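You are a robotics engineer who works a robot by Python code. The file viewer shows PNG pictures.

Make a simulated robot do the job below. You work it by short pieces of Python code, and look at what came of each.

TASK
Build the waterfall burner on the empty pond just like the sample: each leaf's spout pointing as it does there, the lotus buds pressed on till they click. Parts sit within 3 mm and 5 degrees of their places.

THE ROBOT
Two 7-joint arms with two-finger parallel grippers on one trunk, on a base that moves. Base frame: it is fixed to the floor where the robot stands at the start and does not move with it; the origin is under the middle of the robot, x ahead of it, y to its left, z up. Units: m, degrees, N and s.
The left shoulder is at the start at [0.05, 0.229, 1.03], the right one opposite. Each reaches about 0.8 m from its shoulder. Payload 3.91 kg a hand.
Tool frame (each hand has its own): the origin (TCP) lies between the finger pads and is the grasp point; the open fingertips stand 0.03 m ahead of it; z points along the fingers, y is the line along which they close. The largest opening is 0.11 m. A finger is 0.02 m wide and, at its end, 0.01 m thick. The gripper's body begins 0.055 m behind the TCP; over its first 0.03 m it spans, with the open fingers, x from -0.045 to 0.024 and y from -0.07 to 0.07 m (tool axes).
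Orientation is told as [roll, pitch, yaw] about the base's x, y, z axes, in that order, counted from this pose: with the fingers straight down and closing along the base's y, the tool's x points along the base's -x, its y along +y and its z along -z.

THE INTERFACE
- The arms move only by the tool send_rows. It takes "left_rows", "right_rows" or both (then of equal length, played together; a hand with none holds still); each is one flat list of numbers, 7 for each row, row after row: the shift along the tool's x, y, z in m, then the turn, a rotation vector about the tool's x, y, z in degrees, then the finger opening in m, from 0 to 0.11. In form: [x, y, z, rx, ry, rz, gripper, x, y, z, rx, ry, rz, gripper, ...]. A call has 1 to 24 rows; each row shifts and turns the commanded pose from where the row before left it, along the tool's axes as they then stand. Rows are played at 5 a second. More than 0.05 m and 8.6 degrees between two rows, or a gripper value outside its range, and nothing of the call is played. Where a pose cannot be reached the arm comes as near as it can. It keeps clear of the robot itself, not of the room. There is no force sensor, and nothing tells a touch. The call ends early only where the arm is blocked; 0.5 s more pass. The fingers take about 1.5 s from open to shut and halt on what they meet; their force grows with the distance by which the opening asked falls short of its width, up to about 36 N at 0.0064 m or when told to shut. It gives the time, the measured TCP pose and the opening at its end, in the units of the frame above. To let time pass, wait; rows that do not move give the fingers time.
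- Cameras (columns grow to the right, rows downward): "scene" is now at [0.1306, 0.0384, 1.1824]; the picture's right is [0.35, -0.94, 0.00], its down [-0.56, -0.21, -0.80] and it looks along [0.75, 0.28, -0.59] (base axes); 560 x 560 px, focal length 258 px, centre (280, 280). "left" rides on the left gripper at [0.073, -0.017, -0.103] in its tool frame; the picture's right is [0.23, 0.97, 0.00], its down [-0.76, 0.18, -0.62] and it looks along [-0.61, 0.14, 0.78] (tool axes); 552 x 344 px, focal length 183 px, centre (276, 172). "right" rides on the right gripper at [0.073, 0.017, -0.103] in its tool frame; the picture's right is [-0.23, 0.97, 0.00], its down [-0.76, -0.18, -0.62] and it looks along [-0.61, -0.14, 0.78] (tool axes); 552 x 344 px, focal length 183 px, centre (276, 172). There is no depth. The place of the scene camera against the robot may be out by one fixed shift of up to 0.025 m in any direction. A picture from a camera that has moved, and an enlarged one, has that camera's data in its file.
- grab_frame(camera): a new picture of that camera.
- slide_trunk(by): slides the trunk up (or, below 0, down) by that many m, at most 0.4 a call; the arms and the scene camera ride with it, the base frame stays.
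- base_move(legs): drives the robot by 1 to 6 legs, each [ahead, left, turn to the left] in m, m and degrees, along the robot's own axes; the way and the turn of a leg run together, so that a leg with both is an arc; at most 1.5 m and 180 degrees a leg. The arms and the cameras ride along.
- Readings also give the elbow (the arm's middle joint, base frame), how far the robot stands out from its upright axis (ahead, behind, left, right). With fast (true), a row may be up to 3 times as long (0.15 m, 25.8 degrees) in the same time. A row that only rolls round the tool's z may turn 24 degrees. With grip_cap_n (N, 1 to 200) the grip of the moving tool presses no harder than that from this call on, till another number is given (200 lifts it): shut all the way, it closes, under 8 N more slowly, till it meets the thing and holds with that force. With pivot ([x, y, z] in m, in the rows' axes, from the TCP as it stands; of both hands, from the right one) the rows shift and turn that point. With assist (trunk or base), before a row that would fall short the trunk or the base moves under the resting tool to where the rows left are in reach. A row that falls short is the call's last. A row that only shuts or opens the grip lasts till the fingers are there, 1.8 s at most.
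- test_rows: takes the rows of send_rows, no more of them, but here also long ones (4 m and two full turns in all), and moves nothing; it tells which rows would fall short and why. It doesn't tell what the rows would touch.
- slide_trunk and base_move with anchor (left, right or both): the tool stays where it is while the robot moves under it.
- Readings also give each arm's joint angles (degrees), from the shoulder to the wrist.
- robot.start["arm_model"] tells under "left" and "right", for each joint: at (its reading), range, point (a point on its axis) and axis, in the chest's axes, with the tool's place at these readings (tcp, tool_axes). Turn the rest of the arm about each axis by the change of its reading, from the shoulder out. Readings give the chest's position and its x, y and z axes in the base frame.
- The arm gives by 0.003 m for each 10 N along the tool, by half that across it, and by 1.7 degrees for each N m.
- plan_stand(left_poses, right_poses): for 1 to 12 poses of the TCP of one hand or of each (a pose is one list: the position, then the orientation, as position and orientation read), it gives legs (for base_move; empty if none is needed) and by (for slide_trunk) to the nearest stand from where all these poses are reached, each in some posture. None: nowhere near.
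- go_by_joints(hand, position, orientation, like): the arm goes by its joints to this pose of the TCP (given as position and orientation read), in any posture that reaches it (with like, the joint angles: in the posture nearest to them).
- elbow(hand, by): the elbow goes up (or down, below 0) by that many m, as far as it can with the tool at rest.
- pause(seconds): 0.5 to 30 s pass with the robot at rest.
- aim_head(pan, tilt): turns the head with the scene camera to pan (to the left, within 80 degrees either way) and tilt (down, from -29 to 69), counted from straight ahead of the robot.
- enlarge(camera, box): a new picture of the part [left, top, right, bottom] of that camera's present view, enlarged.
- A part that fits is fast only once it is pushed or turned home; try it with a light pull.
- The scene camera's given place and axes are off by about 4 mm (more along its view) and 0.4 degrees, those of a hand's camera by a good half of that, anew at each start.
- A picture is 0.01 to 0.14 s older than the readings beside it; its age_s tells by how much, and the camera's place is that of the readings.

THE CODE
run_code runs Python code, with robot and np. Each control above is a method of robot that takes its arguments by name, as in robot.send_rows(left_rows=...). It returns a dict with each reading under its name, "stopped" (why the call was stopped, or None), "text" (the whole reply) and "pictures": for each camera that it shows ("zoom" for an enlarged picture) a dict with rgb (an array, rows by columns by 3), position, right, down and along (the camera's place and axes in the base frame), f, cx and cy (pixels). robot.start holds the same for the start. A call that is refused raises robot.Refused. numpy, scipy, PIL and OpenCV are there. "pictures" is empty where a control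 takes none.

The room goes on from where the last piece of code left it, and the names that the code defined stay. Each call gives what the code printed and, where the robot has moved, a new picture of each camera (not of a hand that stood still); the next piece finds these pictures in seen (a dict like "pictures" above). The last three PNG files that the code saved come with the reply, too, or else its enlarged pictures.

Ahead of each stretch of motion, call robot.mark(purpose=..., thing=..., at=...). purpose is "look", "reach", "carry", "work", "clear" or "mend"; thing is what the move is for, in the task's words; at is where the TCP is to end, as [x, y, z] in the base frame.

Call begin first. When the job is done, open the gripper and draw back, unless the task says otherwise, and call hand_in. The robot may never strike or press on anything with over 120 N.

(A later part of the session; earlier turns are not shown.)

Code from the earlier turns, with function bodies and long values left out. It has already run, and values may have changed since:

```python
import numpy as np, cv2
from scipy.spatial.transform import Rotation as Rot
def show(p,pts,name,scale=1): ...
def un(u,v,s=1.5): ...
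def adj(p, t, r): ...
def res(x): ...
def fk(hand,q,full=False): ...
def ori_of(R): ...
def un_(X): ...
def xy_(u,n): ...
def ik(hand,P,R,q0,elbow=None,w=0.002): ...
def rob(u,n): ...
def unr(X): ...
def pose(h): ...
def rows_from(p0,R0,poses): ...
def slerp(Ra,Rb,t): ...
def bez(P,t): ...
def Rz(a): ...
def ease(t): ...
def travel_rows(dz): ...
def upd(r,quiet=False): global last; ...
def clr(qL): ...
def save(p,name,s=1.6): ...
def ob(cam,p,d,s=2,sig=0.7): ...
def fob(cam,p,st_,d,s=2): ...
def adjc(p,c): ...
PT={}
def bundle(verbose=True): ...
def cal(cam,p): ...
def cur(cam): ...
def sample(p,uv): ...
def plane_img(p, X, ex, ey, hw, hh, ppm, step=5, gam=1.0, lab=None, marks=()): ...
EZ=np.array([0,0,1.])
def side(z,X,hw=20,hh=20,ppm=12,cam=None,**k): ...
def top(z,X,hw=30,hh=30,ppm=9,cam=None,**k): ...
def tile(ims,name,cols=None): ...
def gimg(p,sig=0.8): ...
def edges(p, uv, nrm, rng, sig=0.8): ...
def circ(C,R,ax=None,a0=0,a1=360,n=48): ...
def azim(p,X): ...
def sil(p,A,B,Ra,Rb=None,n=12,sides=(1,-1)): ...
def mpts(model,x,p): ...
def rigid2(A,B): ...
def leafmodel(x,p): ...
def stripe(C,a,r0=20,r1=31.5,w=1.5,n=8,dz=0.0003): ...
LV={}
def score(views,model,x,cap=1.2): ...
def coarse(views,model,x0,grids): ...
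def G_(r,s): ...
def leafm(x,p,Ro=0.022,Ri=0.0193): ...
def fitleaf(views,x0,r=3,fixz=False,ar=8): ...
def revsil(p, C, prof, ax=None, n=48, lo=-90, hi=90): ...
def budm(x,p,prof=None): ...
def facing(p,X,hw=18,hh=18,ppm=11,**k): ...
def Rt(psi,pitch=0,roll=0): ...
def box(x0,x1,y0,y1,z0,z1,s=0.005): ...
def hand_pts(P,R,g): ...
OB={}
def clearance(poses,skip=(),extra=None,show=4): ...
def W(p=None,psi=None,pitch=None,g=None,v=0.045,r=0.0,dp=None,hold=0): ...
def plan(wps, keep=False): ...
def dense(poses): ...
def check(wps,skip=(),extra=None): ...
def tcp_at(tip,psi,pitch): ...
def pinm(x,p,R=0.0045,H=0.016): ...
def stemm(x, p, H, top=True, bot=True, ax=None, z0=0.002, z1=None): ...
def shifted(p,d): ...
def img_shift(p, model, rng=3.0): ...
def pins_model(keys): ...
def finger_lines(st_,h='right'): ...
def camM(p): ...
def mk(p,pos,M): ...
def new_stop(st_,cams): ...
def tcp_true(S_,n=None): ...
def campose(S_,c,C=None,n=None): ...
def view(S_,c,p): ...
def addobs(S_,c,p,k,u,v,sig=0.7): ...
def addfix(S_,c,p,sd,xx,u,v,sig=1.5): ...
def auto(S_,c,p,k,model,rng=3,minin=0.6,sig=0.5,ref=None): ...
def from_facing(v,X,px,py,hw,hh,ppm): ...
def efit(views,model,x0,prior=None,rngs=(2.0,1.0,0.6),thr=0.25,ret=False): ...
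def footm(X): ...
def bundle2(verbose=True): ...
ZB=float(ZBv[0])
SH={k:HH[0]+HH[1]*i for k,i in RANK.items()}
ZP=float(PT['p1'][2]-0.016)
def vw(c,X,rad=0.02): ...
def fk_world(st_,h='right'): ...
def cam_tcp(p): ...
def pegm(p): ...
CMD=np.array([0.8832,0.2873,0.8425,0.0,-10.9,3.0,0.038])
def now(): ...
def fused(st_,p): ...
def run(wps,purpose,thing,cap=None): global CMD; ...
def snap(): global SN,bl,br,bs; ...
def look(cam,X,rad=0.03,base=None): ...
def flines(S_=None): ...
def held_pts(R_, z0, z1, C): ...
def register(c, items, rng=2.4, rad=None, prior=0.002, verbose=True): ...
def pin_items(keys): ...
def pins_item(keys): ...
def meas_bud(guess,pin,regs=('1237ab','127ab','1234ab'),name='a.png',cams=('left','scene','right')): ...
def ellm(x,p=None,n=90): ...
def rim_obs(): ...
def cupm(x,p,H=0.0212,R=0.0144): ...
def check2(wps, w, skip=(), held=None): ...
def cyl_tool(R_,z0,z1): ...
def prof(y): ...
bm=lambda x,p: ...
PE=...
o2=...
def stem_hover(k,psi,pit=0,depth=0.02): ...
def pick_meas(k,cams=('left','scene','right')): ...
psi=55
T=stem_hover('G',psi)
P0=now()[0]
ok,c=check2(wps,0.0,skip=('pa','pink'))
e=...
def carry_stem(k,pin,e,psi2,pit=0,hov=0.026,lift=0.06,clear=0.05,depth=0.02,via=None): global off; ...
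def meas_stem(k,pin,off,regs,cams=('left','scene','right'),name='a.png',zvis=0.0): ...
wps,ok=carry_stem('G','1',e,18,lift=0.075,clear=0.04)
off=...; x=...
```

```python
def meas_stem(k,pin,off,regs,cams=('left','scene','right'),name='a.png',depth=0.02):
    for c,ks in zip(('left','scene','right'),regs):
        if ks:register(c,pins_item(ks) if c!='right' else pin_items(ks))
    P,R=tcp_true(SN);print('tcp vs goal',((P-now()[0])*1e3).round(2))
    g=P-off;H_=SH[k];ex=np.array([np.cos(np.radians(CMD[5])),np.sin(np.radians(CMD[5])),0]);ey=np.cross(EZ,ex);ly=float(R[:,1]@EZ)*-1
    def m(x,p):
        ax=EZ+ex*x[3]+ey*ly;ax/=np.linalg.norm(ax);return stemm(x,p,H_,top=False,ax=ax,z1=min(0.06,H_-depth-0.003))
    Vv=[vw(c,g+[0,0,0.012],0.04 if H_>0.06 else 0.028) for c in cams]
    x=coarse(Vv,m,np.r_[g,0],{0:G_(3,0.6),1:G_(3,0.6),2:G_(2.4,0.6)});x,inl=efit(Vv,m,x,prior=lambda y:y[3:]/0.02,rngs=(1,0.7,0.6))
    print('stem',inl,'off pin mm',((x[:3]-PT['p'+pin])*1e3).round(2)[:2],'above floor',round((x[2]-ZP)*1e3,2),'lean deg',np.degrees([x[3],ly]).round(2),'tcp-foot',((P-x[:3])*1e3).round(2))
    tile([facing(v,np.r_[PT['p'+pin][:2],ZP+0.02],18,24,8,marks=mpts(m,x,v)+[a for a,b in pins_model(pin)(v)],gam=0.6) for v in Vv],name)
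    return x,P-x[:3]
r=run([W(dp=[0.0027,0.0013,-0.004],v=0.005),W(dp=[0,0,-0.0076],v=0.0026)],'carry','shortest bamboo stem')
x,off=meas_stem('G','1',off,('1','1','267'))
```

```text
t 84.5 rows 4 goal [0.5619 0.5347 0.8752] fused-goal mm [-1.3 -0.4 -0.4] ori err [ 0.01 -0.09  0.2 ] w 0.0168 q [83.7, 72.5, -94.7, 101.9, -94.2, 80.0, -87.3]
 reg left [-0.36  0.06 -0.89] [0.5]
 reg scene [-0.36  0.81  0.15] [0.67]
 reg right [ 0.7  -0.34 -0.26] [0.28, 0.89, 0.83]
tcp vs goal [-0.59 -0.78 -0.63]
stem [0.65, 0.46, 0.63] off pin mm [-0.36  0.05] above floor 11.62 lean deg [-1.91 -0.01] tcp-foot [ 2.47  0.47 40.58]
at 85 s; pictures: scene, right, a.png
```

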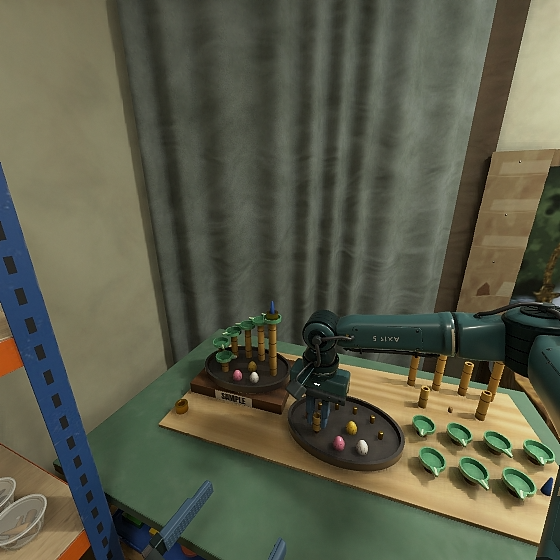

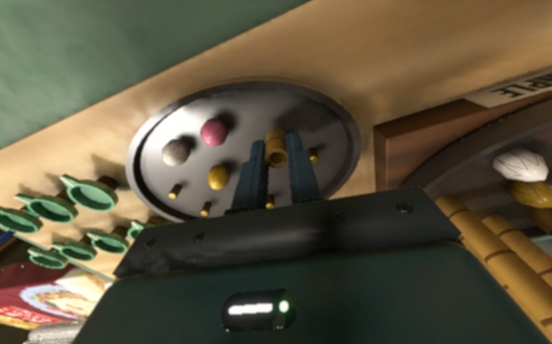

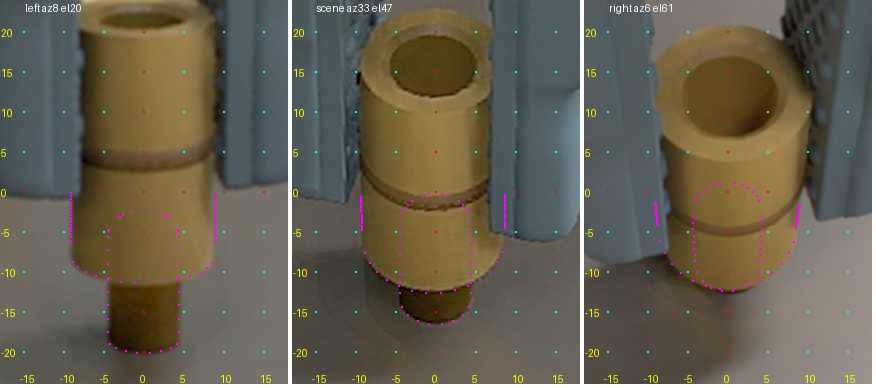

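```python
def seat_stem(k,pin,x,over=0.002):
    e=x[:2]-PT['p'+pin][:2]
    r=run([W(dp=[-e[0]*0.7,-e[1]*0.7,-(x[2]-ZP-0.003)],v=0.0045,r=0.001),W(dp=[0,0,-0.003-over],v=0.0025)],'carry','bamboo stem')
    OB[k]=[*PT['p'+pin][:2],0.0095,ZP,ZP+SH[k]]
seat_stem('G','1',x)
x,o2=meas_stem('G','1',off,('3456','2456','267'),name='b.png')
def leaf_hover_wps(k,psi,rise=0.05,g0=0.028):
    T=np.r_[LV[k][:2],LV[k][2]-0.008+0.03];P0=now()[0]
    return [W(g=g0),W(p=P0+[0,0,rise],v=0.022,r=0.025),W(p=T+[0,0,max(0.07,P0[2]+rise-T[2]-0.06)],psi=psi,pitch=0,g=0.054,r=0.03),W(p=T+[0,0,0.036],v=0.02,r=0.005),W(p=T+[0,0,0.016],v=0.007)],T
def pick_leaf_meas(k):
    X=LV[k].copy();v=vw('right',X[:3],0.04);P,R=tcp_true(SN)
    m=lambda x,p:leafm(x,p)
    x=coarse([v],m,X,{0:G_(4,0.5),1:G_(4,0.5)});x=coarse([v],m,x,{0:G_(1,0.5),1:G_(1,0.5),2:G_(2,0.5),3:np.arange(-4,4.1,2)})
    x,inl=efit([v],m,x,prior=lambda y:[(y[2]-X[2])/0.001],rngs=(0.8,0.7,0.6))
    e=P-now()[0]-(x[:3]-X[:3]);print('leaf',k,inl,'angle',round(x[3],1),'true-goal mm',(e*1e3).round(2))
    plane_img(v,x[:3],np.array([0,-1.,0]),np.array([1.,0,0]),42,42,5,step=10,marks=mpts(leafm,x,v),gam=0.7).save('a.png')
    return e,x[3]
if abs(x[2]-ZP)<0.0007:
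    wps,T=leaf_hover_wps('F2',10,rise=0.045)
    ok,c=check2(wps,0,skip=('G','p1'));check2(wps+[W(p=T,v=0.01)],0,skip=('G','p1','F2'))
    if ok and min(c.values())>2:
        r=run(wps,'reach','leaf',cap=10);e,ang=pick_leaf_meas('F2')
```

```text
t 85.6 rows 4 goal [0.5621 0.5347 0.8616] fused-goal mm [0.  0.1 2. ] ori err [ 0.13 -0.12  0.24] w 0.0168 q [82.4, 72.2, -95.1, 101.3, -94.9, 78.2, -87.4]
 reg left [-1.7  -0.27 -0.52] [0.58]
 reg scene [-0.25  0.32 -0.22] [0.61]
 reg right [-0.11 -1.06 -0.06] [0.31, 0.61, 0.81]
tcp vs goal [-0.1  -1.    1.91]
stem [0.8, 0.5, 0.39] off pin mm [3.52 0.15] above floor -1.34 lean deg [-0.03 -0.13] tcp-foot [-0.67  0.12 42.47]
at 86 s; pictures: scene, right, b.png
```

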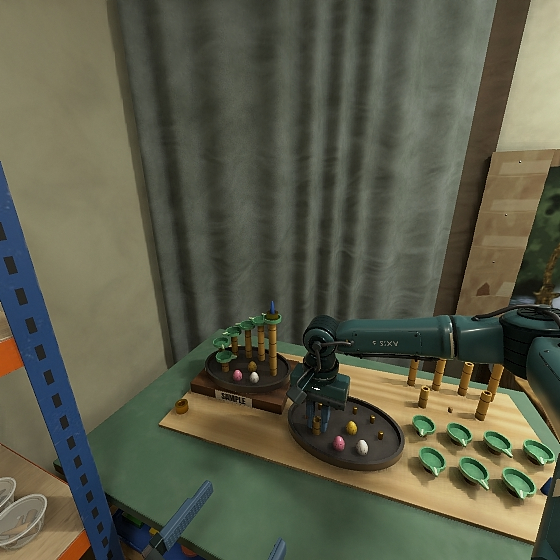

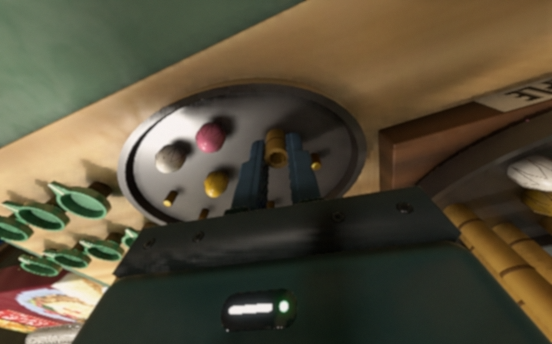

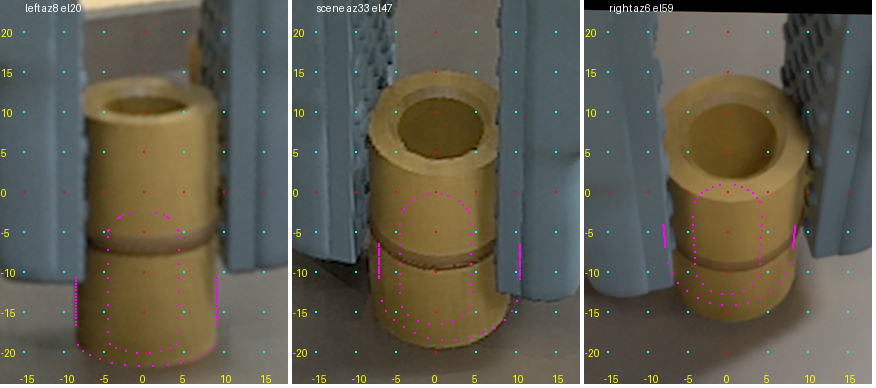

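```python
wps,T=leaf_hover_wps('F2',10,rise=0.05)
ok,c=check2(wps,0,skip=('G','p1'));check2(wps+[W(p=T,v=0.01)],0,skip=('G','p1','F2'))
if ok and min(c.values())>2:
    r=run(wps,'reach','leaf',cap=10);e,ang=pick_leaf_meas('F2')
```

```text
14 rows; every row is in reach {'F3': 8.9, 'F1': 8.9, 'F2': 9.2, 'p2': 10.0, 'F2s': 14.2}
16 rows; every row is in reach {'F3': 4.5, 'F1': 4.5, 'p2': 10.0, 'F2s': 11.9, 'pink': 14.8}
t 89.0 rows 14 goal [0.6774 0.2764 0.8748] fused-goal mm [-1.6 -1.   1. ] ori err [ 0.27 -0.12 -0.1 ] w 0.0538 q [87.7, 122.9, -101.2, 118.0, -95.2, 77.5, -113.3]
leaf F2 [0.9] angle -137.7 true-goal mm [-2.06 -1.24  1.6 ]
at 89 s; pictures: scene, right, a.png
```

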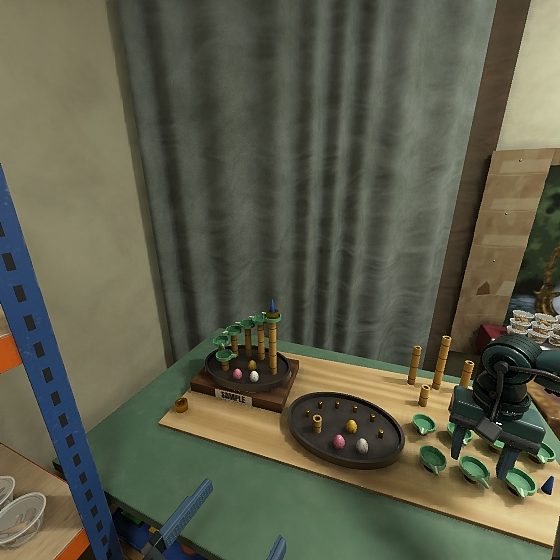

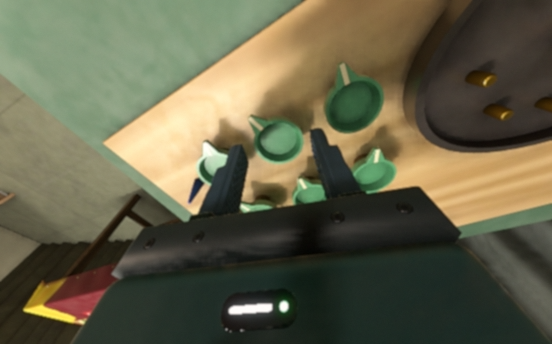

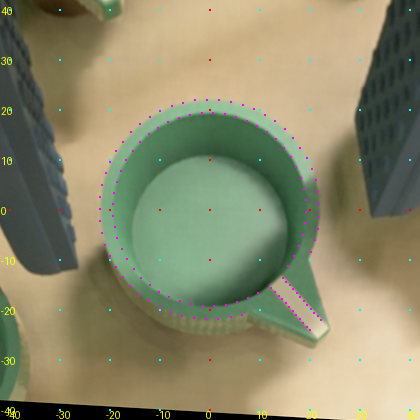

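```python
register('left',pins_item('34567'));register('scene',pins_item('234567'))
ST={}
def meas_placed(k,pin,cams=('left','scene'),name='b.png'):
    g=np.r_[PT['p'+pin][:2],ZP];H_=SH[k]
    def m(x,p):
        ax=np.array([x[3],x[4],1.0]);ax/=np.linalg.norm(ax);return stemm(x,p,H_,ax=ax)
    Vv=[vw(c,g+[0,0,H_/2],H_/2+0.012) for c in cams]
    x=coarse(Vv,m,np.r_[g,0,0],{0:G_(1,0.5),1:G_(1,0.5),2:G_(1,0.5)});x,inl=efit(Vv,m,x,prior=lambda y:np.r_[y[3:]/0.01,(y[:2]-g[:2])/0.0006],rngs=(1,0.7,0.6))
    ST[pin]=x[:3]+H_*np.array([x[3],x[4],1.0])
    print('placed',k,inl,'foot off',((x[:3]-g)*1e3).round(2),'lean',np.degrees(x[3:]).round(2),'top off',((ST[pin]-g)*1e3).round(2))
    tile([facing(v,g+[0,0,H_/2],20,H_*500+10,min(8,300/(H_*500+10)),marks=mpts(m,x,v),gam=0.6,step=10) for v in Vv],name)
meas_placed('G','1')
for k,pin in(('pink','a'),('white','b'),('yellow','c')):
    g=np.r_[PT['p'+pin][:2],ZP];Vv=[vw(c,g+[0,0,0.012],0.02) for c in('left','scene')]
    x,inl=efit(Vv,budm,g,rngs=(1,0.7));print(k,((x-g)*1e3).round(2),inl)
Ve=[vw(c,PE[:3],0.125) for c in('right','scene','left')]
x,inl=efit(Ve[1:],ellm,PE,rngs=(2,1.5,1.2,1,0.7));print(x,inl)
tile([facing(v,x[:3],125,80,2.6,step=50,marks=mpts(ellm,x,v),gam=0.6) for v in Ve[1:]],'a.png')
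```

```text
reg left [-0.7  -0.39 -0.82] [0.88]
 reg scene [-0.16  0.34 -0.23] [0.85]
placed G [0.79, 0.94] foot off [ 0.59 -0.31  0.38] lean [0.18 0.1 ] top off [ 0.7  -0.26 31.81]
pink [-0.11 -0.64 -0.36] [0.79, 0.81]
white [ 0.19 -0.4  -0.42] [0.85, 0.75]
yellow [-0.12 -0.31 -0.29] [0.75, 0.77]
[ 0.6079  0.4988  0.832   0.1207  0.0865 25.3513  0.0059] [0.71, 0.66]
at 89 s; pictures: b.png, a.png
```

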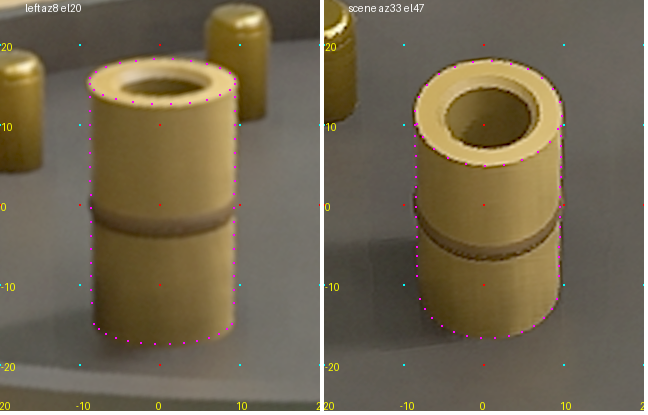

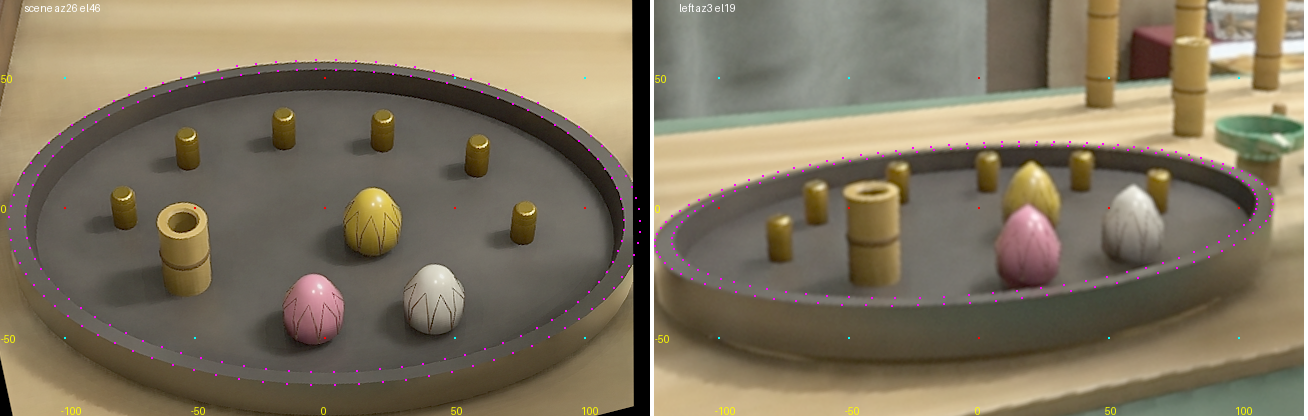

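```python
PE=x;rim_obs()
TARG={1:-55.4,2:-114.7,3:-189.0,4:-227.6,5:-246.3,6:-265.6,7:-312.2}
def carry_leaf(k,i,e,ang,via=None,lift=0.055,clear=0.045):
    P0=now()[0];Tg=P0-e-[0,0,0.016];psi2=CMD[5]+TARG[i]-ang
    H=ST[str(i)]+[0,0,0.032+0.022]
    wps=[W(p=Tg+[0,0,0.009],v=0.008,r=0.003),W(p=Tg,v=0.007),W(g=0.0),W(p=Tg+[0,0,0.016],v=0.008,r=0.002),W(p=Tg+[0,0,lift],v=0.02,r=0.025)]+(via or [])+[W(p=H+[0,0,clear],psi=psi2,r=0.02),W(p=H+[0,0,0.018],v=0.016,r=0.004),W(p=H,v=0.006)]
    held=np.r_[cyl_tool(0.022,0.022,0.036),cyl_tool(0.0045,0.036,0.048)]
    ok,c=check2(wps,0.043,skip=(k,k+'s'),held=held);c.pop('board',None)
    return wps,ok and min(c.values())>2
wps,ok=carry_leaf('F2',1,e,ang,lift=0.07,clear=0.035)
if ok:
    r=run(wps,'carry','leaf',cap=10);del OB['F2'],OB['F2s']
    P,R=tcp_true(SN);g=P-[0,0,0.022]
    Vv=[vw(c,g-[0,0,0.018],0.045) for c in('left','scene','right')]
    tile([facing(v,g-[0,0,0.02],38,38,6.5,gam=0.6) for v in Vv],'a.png')
```

```text
22 rows; every row is in reach {'board': 0.3, 'F1': 4.4, 'F3': 4.8, 'G': 6.4, 'F3s': 19.5}
t 94.9 rows 22 goal [0.5599 0.5332 0.9082] fused-goal mm [-2.2  0.2 -0.1] ori err [-0.04  0.04  0.04] w 0.0432 q [84.7, 73.2, -90.4, 103.5, -92.8, 85.2, -160.8]
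at 95 s; pictures: scene, right, a.png
```

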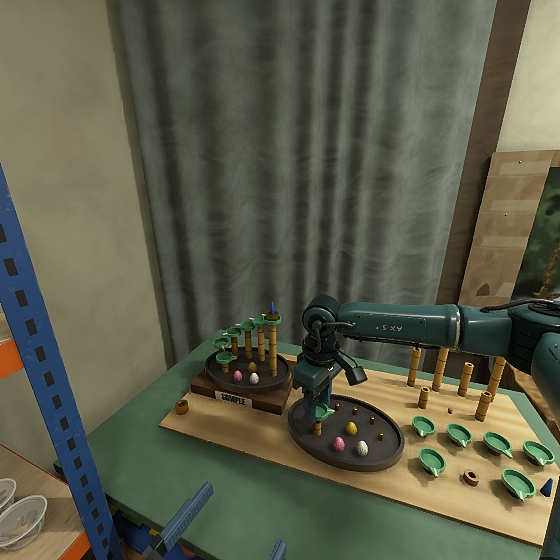

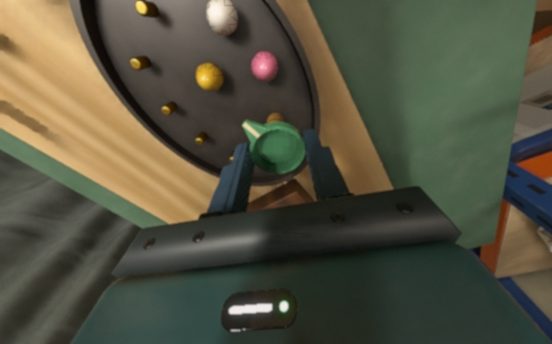

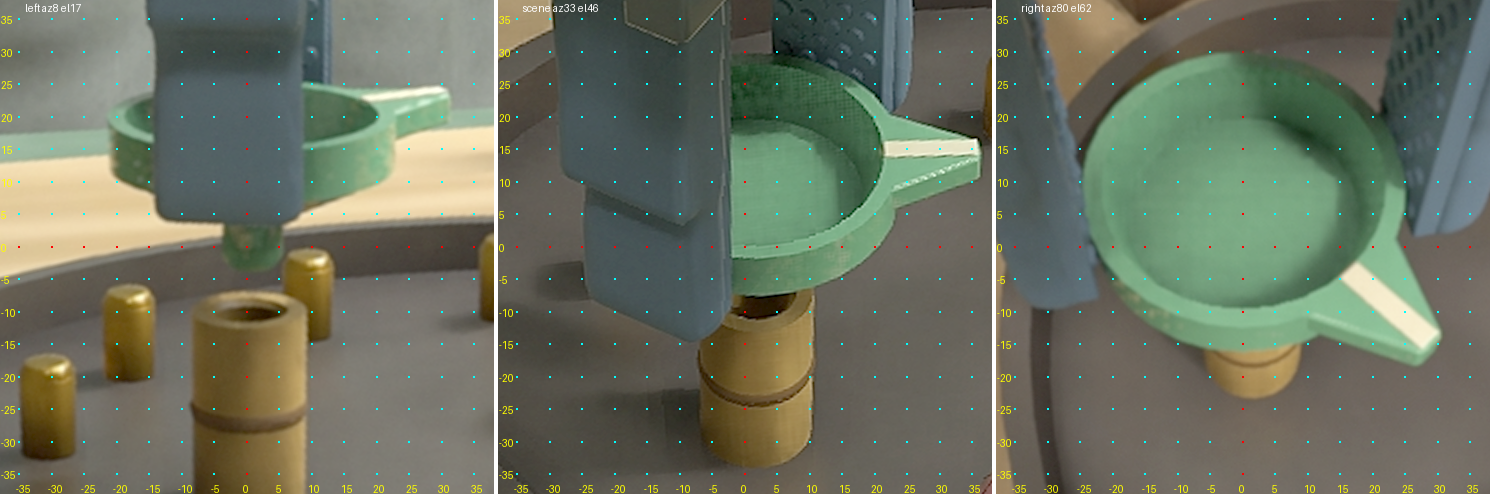

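```python
def bud_items(keys):return [(np.r_[PT['p'+k][:2],ZP+0.012],0.018,(lambda k:lambda p:budm(np.r_[PT['p'+k][:2],ZP-0.0003]+[0,-0.0003,0],p))(k)) for k in keys]
KEY={'1':'G','2':'E','3':'F','4':'C','5':'A','6':'D','7':'B'}
def stem_item(pin,top=True,z0=None,bot=False):
    H_=SH[KEY[pin]];T_=ST[pin];B_=T_-[0,0,H_];z0=max(0.002,H_-0.04) if z0 is None else z0
    return [(T_-[0,0,min(0.015,H_/2)],0.03,lambda p:stemm(B_,p,H_,top=top,bot=bot,z0=z0))]
PEGL=0.023
def heldleaf(x,p):
    C=np.array(x[:3]);a=x[3];M=Rot.from_rotvec([x[4],x[5],0]).as_matrix();ax=M[:,2]
    s,t=stripe(np.zeros(3),a,n=14)
    m=[circ(C,0.022,M,a0=a+25,a1=a+335,n=50),circ(C,0.0193,M,a0=a+12,a1=a+348,n=50),(C+s@M.T,t@M.T)]
    az=azim(p,C)
    if p['cam']!='right':m+=[sil(p,C-ax*0.001,C-ax*0.0065,0.022,n=6)]
    if p['cam']=='left' and len(x)>6:
        m+=[sil(p,C-ax*0.017,C-ax*(x[6]-0.002),0.0046,n=8),revsil(p,C-ax*x[6],np.array([[0,0.0033],[0.0015,0.0046]]),ax,n=16,lo=-90,hi=-15)]
    return m
def meas_leaf(i,regs,off=None,ang=None,peg=True,name='a.png',cams=('left','scene','right')):
    for c,it in zip(('left','scene','right'),regs):
        if it:register(c,it)
    P,R=tcp_true(SN);print('tcp vs goal',((P-now()[0])*1e3).round(2))
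    g=P-([0,0,0.022] if off is None else off);Vv=[vw(c,g-[0,0,0.008],0.04) for c in cams]
    x0=np.r_[g,TARG[i] if ang is None else ang,0,0]
    x=coarse(Vv[-1:],heldleaf,x0,{0:G_(2.5,0.5),1:G_(2.5,0.5),3:[-3,0,3]});x=coarse(Vv,heldleaf,x,{0:G_(1.5,0.5),1:G_(1.5,0.5),2:G_(2,0.5)})
    if peg:x=np.r_[x,PEGL]
    x,inl=efit(Vv,heldleaf,x,prior=lambda y:np.r_[y[4:6]/0.03,(y[6:]-PEGL)/0.001],rngs=(0.9,0.7,0.6))
    ax=Rot.from_rotvec([x[4],x[5],0]).as_matrix()[:,2];tip=x[:3]-ax*PEGL;T_=ST[str(i)]
    print('leaf',inl,'peg off mm',((tip-T_)*1e3).round(2)[:2],'rim above stem',round((x[2]-T_[2])*1e3,2),'angle err',round(x[3]-TARG[i],2),'tilt',np.degrees(x[4:6]).round(2),'peg',(x[6:]*1e3).round(1),'tcp-rim',((P-x[:3])*1e3).round(2))
    tile([facing(v,T_+[0,0,0.014],36,32,5.5,marks=mpts(heldleaf,x,v)+[a for a,b in stem_item(str(i))[0][2](v)],gam=0.6,step=10) for v in Vv],name)
    return x,P-x[:3],(tip-T_)
x,off,d_=meas_leaf(1,(stem_item('1',bot=True)+pins_item('23'),stem_item('1',top=False,bot=True)+pins_item('567'),pin_items('4567')+bud_items('ac')))
```

```text
reg left [-0.45 -0.11 -0.71] [0.81, 0.92]
 reg scene [ 0.29  0.62 -0.88] [0.85, 0.9]
 reg right [ 0.2  -0.42  0.17] [0.81, 0.64, 0.61, 0.44, 0.54, 0.44]
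tcp vs goal [-2.03 -0.21  0.08]
leaf [0.7, 0.54, 0.59] peg off mm [-1.83 -0.65] rim above stem 32.07 angle err -0.3 tilt [-0.05 -0.36] peg [23.9] tcp-rim [-0.06  0.41 22.  ]
at 95 s; pictures: a.png
```

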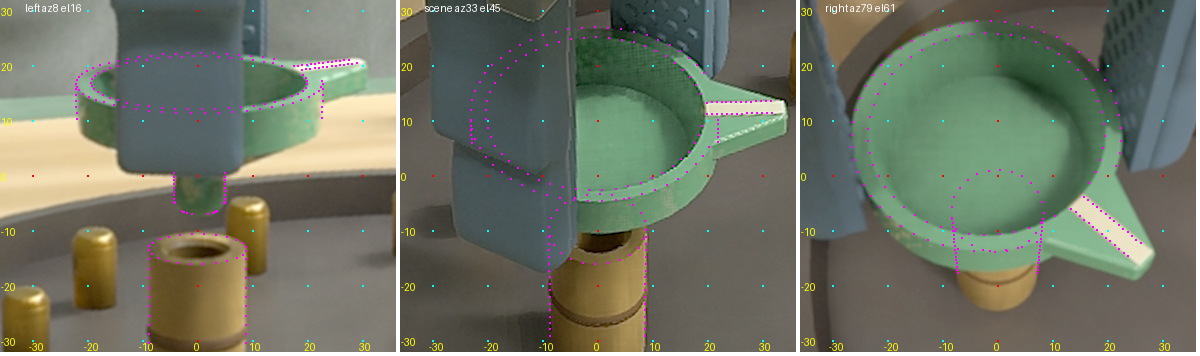

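```python
PEGL=0.0239
r=run([W(dp=[0.0019,0.0008,-0.005],psi=CMD[5]+0.3,v=0.0055),W(dp=[0,0,-0.0074],v=0.0025)],'carry','leaf')
regs1=(stem_item('1',top=False,bot=True)+pins_item('23'),stem_item('1',top=False,bot=True)+pins_item('567'),pin_items('4567')+bud_items('ac'))
x,off,d_=meas_leaf(1,regs1,off,peg=False)
```

```text
t 96.0 rows 4 goal [0.5618 0.534  0.8958] fused-goal mm [-1.2  0.1  0. ] ori err [-0.1  -0.01 -0.29] w 0.0432 q [83.4, 73.0, -90.9, 102.7, -93.6, 83.5, -161.2]
 reg left [-0.53 -0.23 -0.64] [0.93, 0.88]
 reg scene [ 0.26  0.58 -0.82] [0.65, 0.91]
 reg right [-0.33 -0.56  0.78] [0.86, 0.72, 0.58, 0.33, 0.56, 0.5]
tcp vs goal [-1.53 -0.47  0.82]
leaf [0.66, 0.6, 0.73] peg off mm [ 0.51 -0.21] rim above stem 20.67 angle err -0.31 tilt [-0.1  -0.27] peg [] tcp-rim [-0.03  0.49 21.75]
at 96 s; pictures: scene, right, a.png
```

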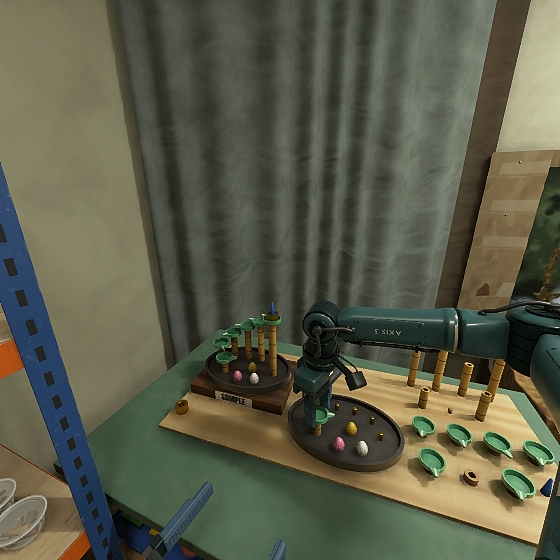

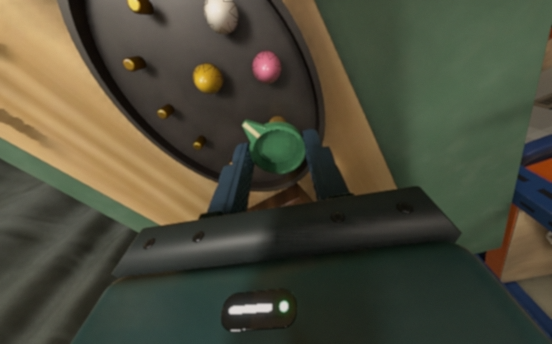

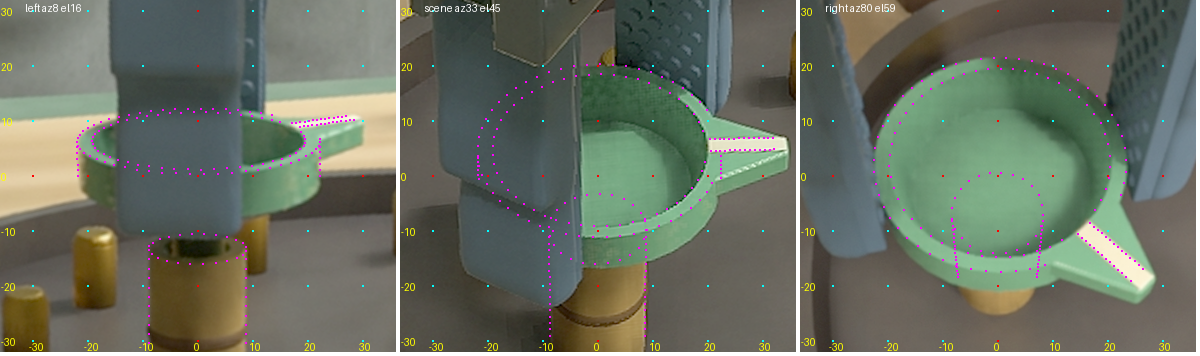

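```python
r=run([W(dp=[-0.0005,0.0002,-0.002],v=0.003,r=0.0005),W(dp=[0,0,-0.0065],v=0.0025)],'carry','leaf')
x,off,d_=meas_leaf(1,regs1,off,peg=False)
```

```text
t 97.0 rows 4 goal [0.5613 0.5342 0.8873] fused-goal mm [-1.6  0.3  2.3] ori err [-0.1  -0.16 -0.34] w 0.0432 q [82.6, 73.0, -91.1, 102.7, -94.0, 82.4, -161.1]
 reg left [-1.45 -0.35 -0.17] [0.87, 0.79]
 reg scene [ 0.61  0.63 -1.19] [0.61, 0.94]
 reg right [-0.26 -1.37  0.46] [0.86, 0.69, 0.61, 0.33, 0.58, 0.5]
tcp vs goal [-1.83 -1.09  2.73]
leaf [0.63, 0.56, 0.74] peg off mm [-0.32 -0.64] rim above stem 14.25 angle err -0.38 tilt [-0.05 -0.27] peg [] tcp-rim [ 0.01  0.53 21.58]
at 97 s; pictures: scene, right, a.png
```

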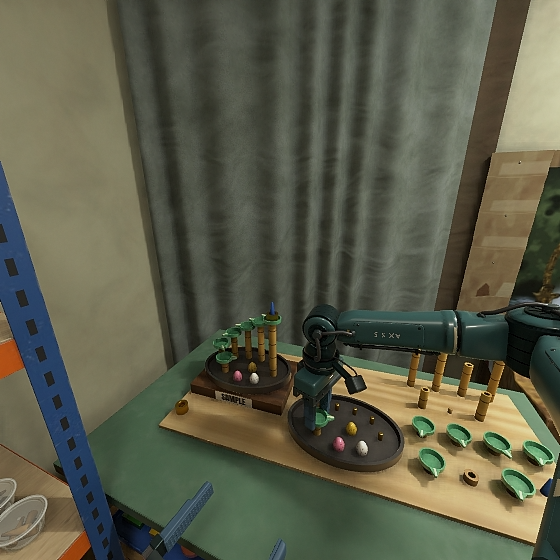

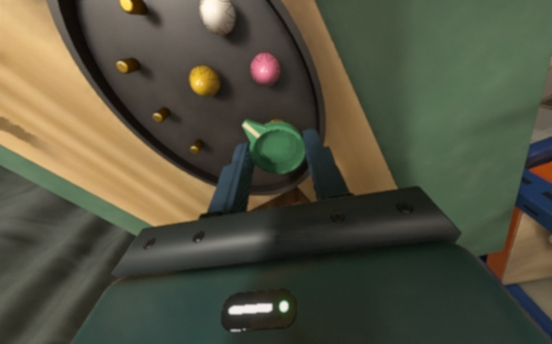

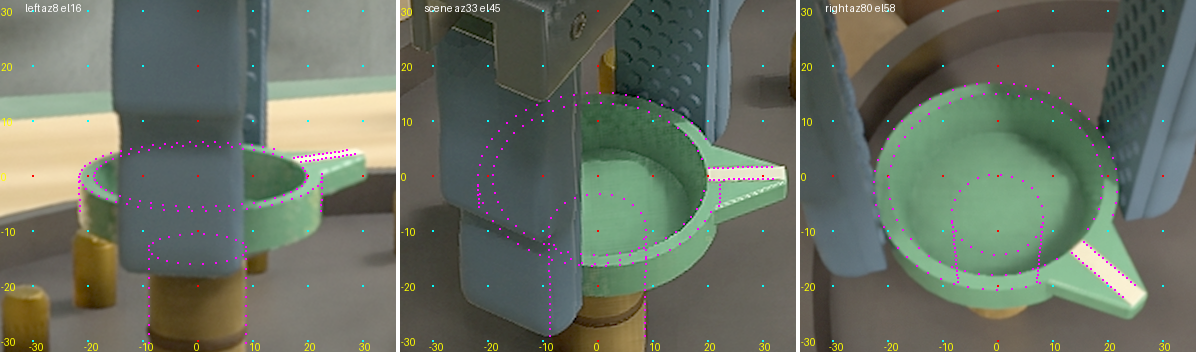

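```python
def leaf_placed(i,x):
    OB['L%d'%i]=[x[0],x[1],0.022,x[2]-0.014,x[2]];a=np.radians(x[3]);OB['L%ds'%i]=[x[0]+0.027*np.cos(a),x[1]+0.027*np.sin(a),0.006,x[2]-0.006,x[2]]
leaf_placed(1,x)
def goto_stem(k,psi,pit=0,rise=0.05,over=0.075,via=None,g0=0.054,skip=()):
    T=stem_hover(k,psi,pit);P0=now()[0]
    wps=[W(g=g0),W(p=P0+[0,0,rise],v=0.02,r=0.025)]+(via or [])+[W(p=T+[0,0,over],psi=psi,pitch=pit,g=0.034,r=0.025),W(p=T+[0,0,0.046],v=0.018,r=0.004),W(p=T+[0,0,0.026],v=0.007)]
    ok,c=check2(wps,0.0,skip=skip);ok2,c2=check2(wps+[W(p=T,v=0.01)],0.0,skip=skip+(k,))
    return wps,ok and ok2 and min(c.values())>2 and min(c2.values())>2
wps,ok=goto_stem('E',18,skip=('L1','L1s'))
if ok:
    r=run(wps,'reach','second bamboo stem',cap=12);e=pick_meas('E')
```

```text
16 rows; every row is in reach {'E': 9.7, 'G': 15.8, 'B': 25.3, 'rim69': 25.4, 'rim68': 25.4}
19 rows; every row is in reach {'G': 15.8, 'A': 18.6, 'B': 25.3, 'rim69': 25.4, 'rim68': 25.4}
t 101.3 rows 16 goal [0.805  0.3925 0.8962] fused-goal mm [-0.3 -0.7  1.5] ori err [ 0.27 -0.1  -0.3 ] w 0.0386 q [78.4, 94.1, -87.3, 75.9, -86.9, 81.3, -135.0]
 reg right [-0.2  -0.79  0.26] [0.75, 0.8]
true-goal mm [-0.48 -1.46  1.77]
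at 101 s; pictures: scene, right, a.png
```

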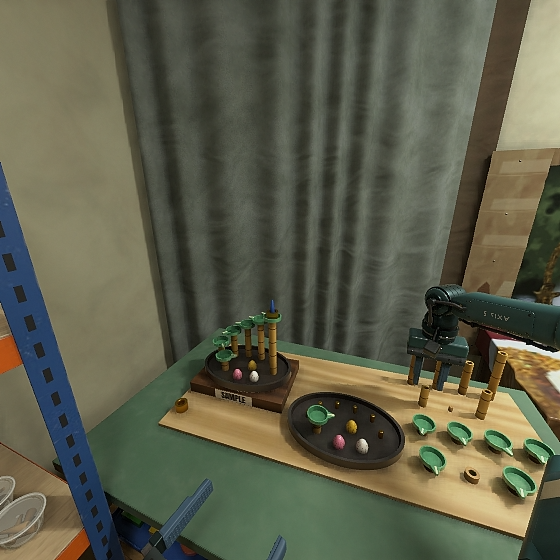

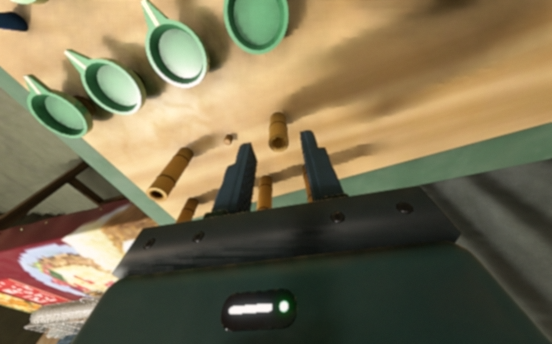

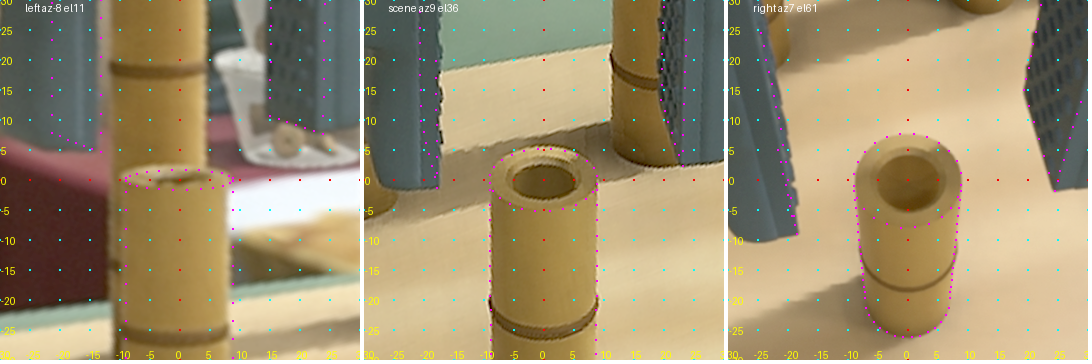

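```python
def check_leaf(i,cams=('left','scene')):
    T_=ST[str(i)];g=T_+[0,0,0.0142];Vv=[vw(c,g,0.036) for c in cams]
    x=coarse(Vv,heldleaf,np.r_[g,TARG[i],0,0],{0:G_(1.5,0.5),1:G_(1.5,0.5),2:G_(1,0.5)});x=coarse(Vv,heldleaf,x,{3:np.arange(-8,8.1,1)})
    x,inl=efit(Vv,heldleaf,x,prior=lambda y:y[4:6]/0.03,rngs=(0.9,0.7,0.6))
    print('leaf',i,inl,'off pin mm',((x[:3]-PT['p%d'%i])*1e3).round(2)[:2],'rim above floor',round((x[2]-ZP)*1e3,1),'want',round(SH[KEY[str(i)]]*1e3+14.3,1),'angle err',round(x[3]-TARG[i],2),'tilt',np.degrees(x[4:6]).round(1))
    return x
register('left',pins_item('34567'));register('scene',pins_item('34567'));check_leaf(1)
wps,ok=carry_stem('E','2',e,45,lift=0.07,clear=0.045)
if ok:
    r=run(wps,'carry','second bamboo stem',cap=12);del OB['E']
    x,off=meas_stem('E','2',off,('2','567','4567'))
```

```text
reg left [-0.56 -0.35 -0.78] [0.69]
 reg scene [ 0.03  0.51 -0.54] [0.83]
leaf 1 [0.79, 0.94] off pin mm [ 0.95 -0.82] rim above floor 45.7 want 45.7 angle err -0.27 tilt [-0.1  0.1]
21 rows; every row is in reach {'board': -0.8, 'p2': 9.2, 'L1': 9.9, 'A': 17.3, 'G': 21.7}
t 107.5 rows 21 goal [0.5759 0.5698 0.9067] fused-goal mm [-1.2  1.1  0.5] ori err [-0.2  -0.12 -0.01] w 0.0168 q [79.8, 67.2, -82.4, 92.8, -94.3, 88.5, -118.5]
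 reg left [-0.3   0.05 -0.67] [0.89]
 reg scene [-0.13  0.43 -0.38] [0.87]
 reg right [ 0.6  -0.12  0.37] [0.81, 0.78, 0.64, 0.5]
tcp vs goal [-0.58  0.95  0.83]
stem [0.76, 0.67, 0.67] off pin mm [0.41 1.32] above floor 23.77 lean deg [0.7 0.2] tcp-foot [-0.99 -0.37 61.44]
at 107 s; pictures: scene, right, a.png
```

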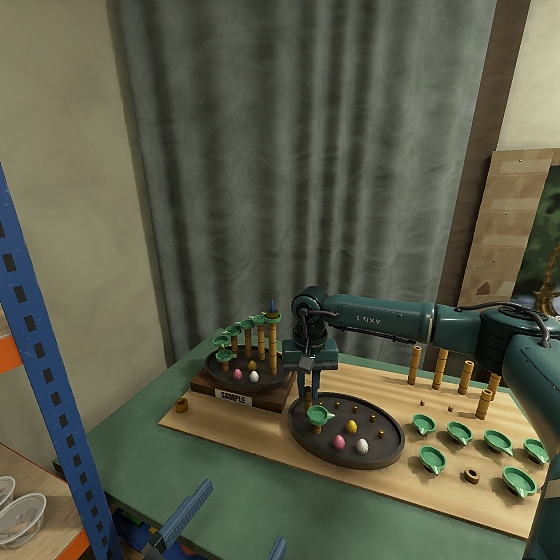

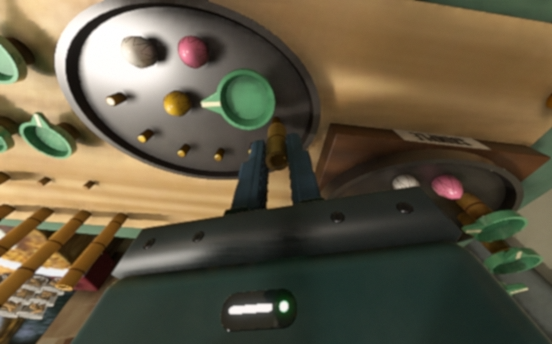

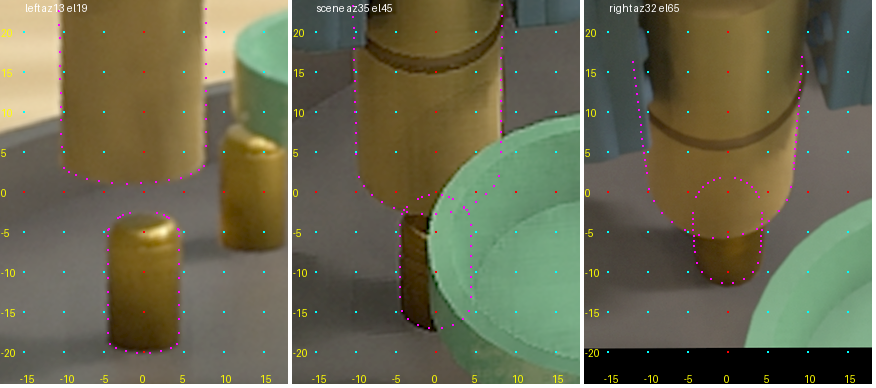

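```python
def engage_stem(k,pin,x,off,regs,thing):
    d_=x[:2]-PT['p'+pin][:2];h=x[2]-ZP
    run([W(dp=[-d_[0],-d_[1],-(h-0.019)],v=0.005),W(dp=[0,0,-0.0075],v=0.0026)],'carry',thing)
    x,off=meas_stem(k,pin,off,regs)
    good=(x[2]-ZP<0.0128) and np.linalg.norm(x[:2]-PT['p'+pin][:2])<0.0013
    return x,off,good
def seat_stem(k,pin,x,thing,over=0.002):
    e=x[:2]-PT['p'+pin][:2]
    run([W(dp=[-e[0]*0.6,-e[1]*0.6,-(x[2]-ZP-0.003)],v=0.0045,r=0.001),W(dp=[0,0,-0.003-over],v=0.0025)],'carry',thing)
    OB[k]=[*PT['p'+pin][:2],0.0095,ZP,ZP+SH[k]]
x,off,good=engage_stem('E','2',x,off,('2','567','4567'),'second bamboo stem')
if good:
    seat_stem('E','2',x,'second bamboo stem');x,o2=meas_stem('E','2',off,('','567','4567'),name='b.png')
```

```text
t 108.5 rows 4 goal [0.5755 0.5685 0.8945] fused-goal mm [-0.9  0.9 -0.5] ori err [-0.19 -0.15  0.01] w 0.0168 q [78.3, 67.4, -82.9, 93.1, -94.9, 86.7, -118.3]
 reg left [-0.25 -0.05 -0.71] [0.47]
 reg scene [-0.16  0.42 -0.41] [0.87]
 reg right [ 0.04 -0.79  0.57] [0.81, 0.81, 0.64, 0.56]
tcp vs goal [-0.86  0.15  0.12]
stem [0.78, 0.5, 0.5] off pin mm [-0.33 -0.79] above floor 10.89 lean deg [-0.2   0.19] tcp-foot [-0.93 -0.38 61.34]
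t 109.5 rows 4 goal [0.5757 0.569  0.8816] fused-goal mm [-1.   0.4  2.5] ori err [-0.21 -0.21  0.02] w 0.0168 q [77.1, 67.2, -83.3, 92.7, -95.5, 85.2, -118.5]
 reg scene [-0.27  0.51 -0.4 ] [0.9]
 reg right [ 0.37 -0.98 -0.21] [0.81, 0.78, 0.58, 0.53]
tcp vs goal [-0.61 -0.61  2.25]
stem [0.85, 0.11, 0.26] off pin mm [ 2.77 -0.25] above floor 0.24 lean deg [-2.02  0.21] tcp-foot [-3.6  -1.2  61.22]
at 110 s; pictures: scene, right, a.png, b.png
```

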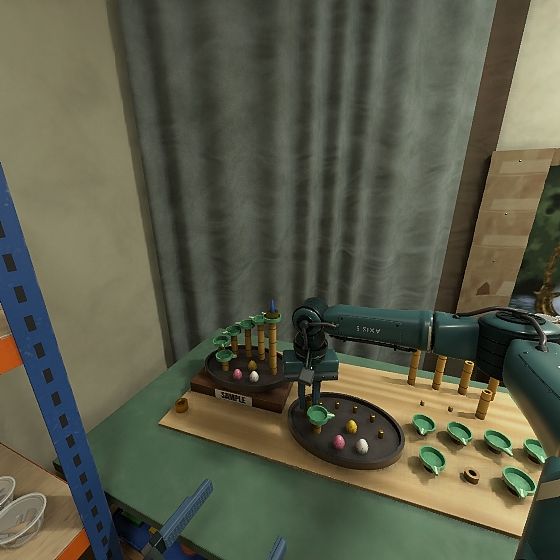

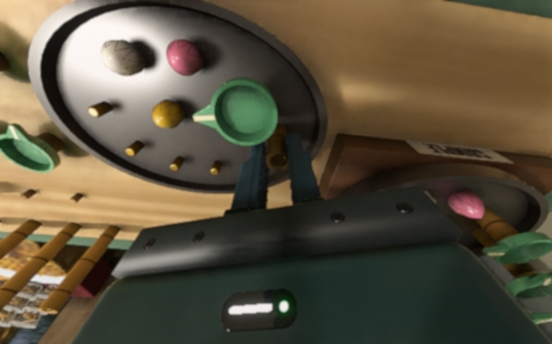

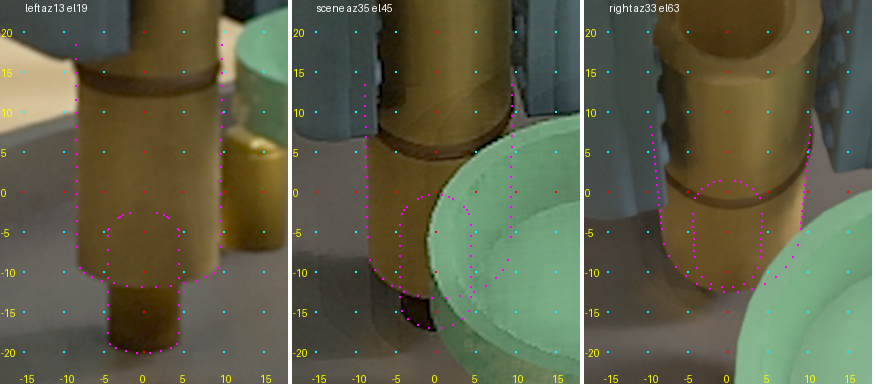

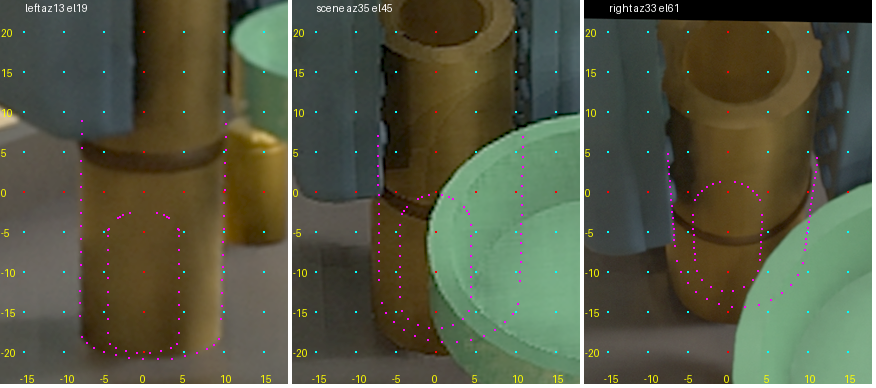

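```python
def goto_leaf(k,psi,rise=0.05,skip=(),via=None):
    wps,T=leaf_hover_wps(k,psi,rise=rise)
    if via:wps=wps[:2]+via+wps[2:]
    ok,c=check2(wps,0,skip=skip);ok2,c2=check2(wps+[W(p=T,v=0.01)],0,skip=skip+(k,))
    return wps,ok and ok2 and min(c.values())>2 and min(c2.values())>2
wps,ok=goto_leaf('B3',20,rise=0.055,skip=('E','p2'))
if ok:
    r=run(wps,'reach','leaf',cap=10);e,ang=pick_leaf_meas('B3')
    register('left',pins_item('4567'));register('scene',pins_item('34567'));meas_placed('E','2');check_leaf(1)
```

```text
16 rows; every row is in reach {'L1': 5.2, 'B3': 9.3, 'B2': 9.5, 'B4': 9.6, 'G': 17.3}
18 rows; every row is in reach {'L1': 5.2, 'B2': 5.5, 'B4': 5.6, 'B3s': 16.4, 'G': 17.3}
t 113.4 rows 16 goal [0.7776 0.2508 0.8748] fused-goal mm [ 0.6 -0.7  0.8] ori err [ 0.01 -0.22 -0.02] w 0.0537 q [80.7, 117.6, -98.0, 94.7, -87.0, 73.3, -142.6]
leaf B3 [0.89] angle -137.6 true-goal mm [-0.59 -0.59  1.37]
 reg left [-0.22 -0.4  -0.92] [0.74]
 reg scene [-0.02  0.41 -0.41] [0.81]
placed E [0.86, 0.76] foot off [ 0.11 -1.22  0.22] lean [0.39 0.46] top off [ 0.46 -0.81 51.6 ]
leaf 1 [0.75, 0.94] off pin mm [ 1.13 -0.74] rim above floor 45.5 want 45.7 angle err -0.18 tilt [0.  0.1]
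at 113 s; pictures: scene, right, a.png, b.png
```

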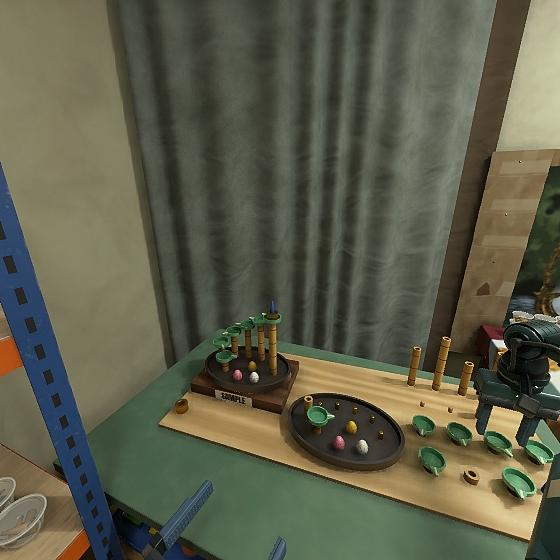

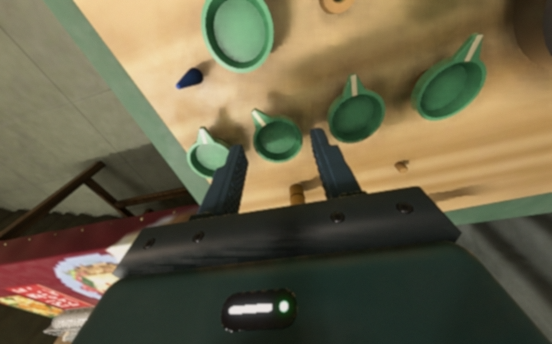

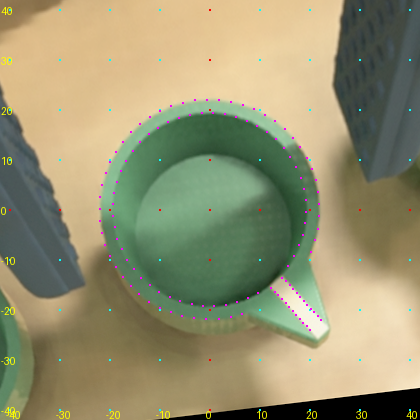

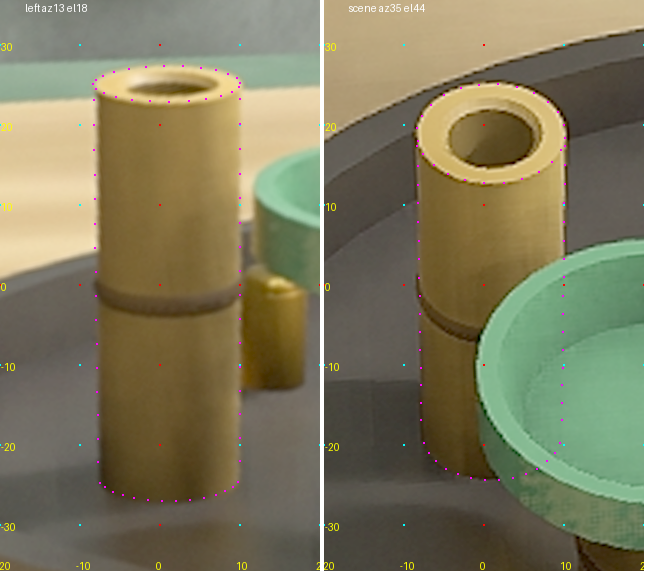

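```python
wps,ok=carry_leaf('B3',2,e,ang,lift=0.08,clear=0.03)
if ok:
    r=run(wps,'carry','leaf',cap=10);del OB['B3'],OB['B3s']
    x,off,d_=meas_leaf(2,(stem_item('2',bot=True,z0=0.002),stem_item('2',top=False,z0=0.025)+pins_item('567'),pin_items('4567')+bud_items('c')))
```

```text
21 rows; every row is in reach {'board': 0.6, 'B2': 5.1, 'B4': 5.9, 'E': 6.2, 'L1': 17.9}
t 119.3 rows 21 goal [0.5763 0.569  0.928 ] fused-goal mm [ 0.3 -0.3  0.7] ori err [ 0.09 -0.25 -0.16] w 0.0419 q [80.1, 68.0, -79.0, 93.6, -93.8, 91.8, -116.5]
 reg left [-0.28 -0.11 -0.46] [0.73]
 reg scene [ 0.28  0.58 -0.88] [0.81, 0.91]
 reg right [ 0.71 -0.42  0.2 ] [0.83, 0.86, 0.53, 0.47, 0.77]
tcp vs goal [ 1.03 -0.68  0.85]
leaf [0.42, 0.79, 0.83] peg off mm [ 1.07 -0.62] rim above stem 32.89 angle err -0.53 tilt [-0.2   0.13] peg [23.5] tcp-rim [-0.09 -0.14 21.96]
at 119 s; pictures: scene, right, a.png
```

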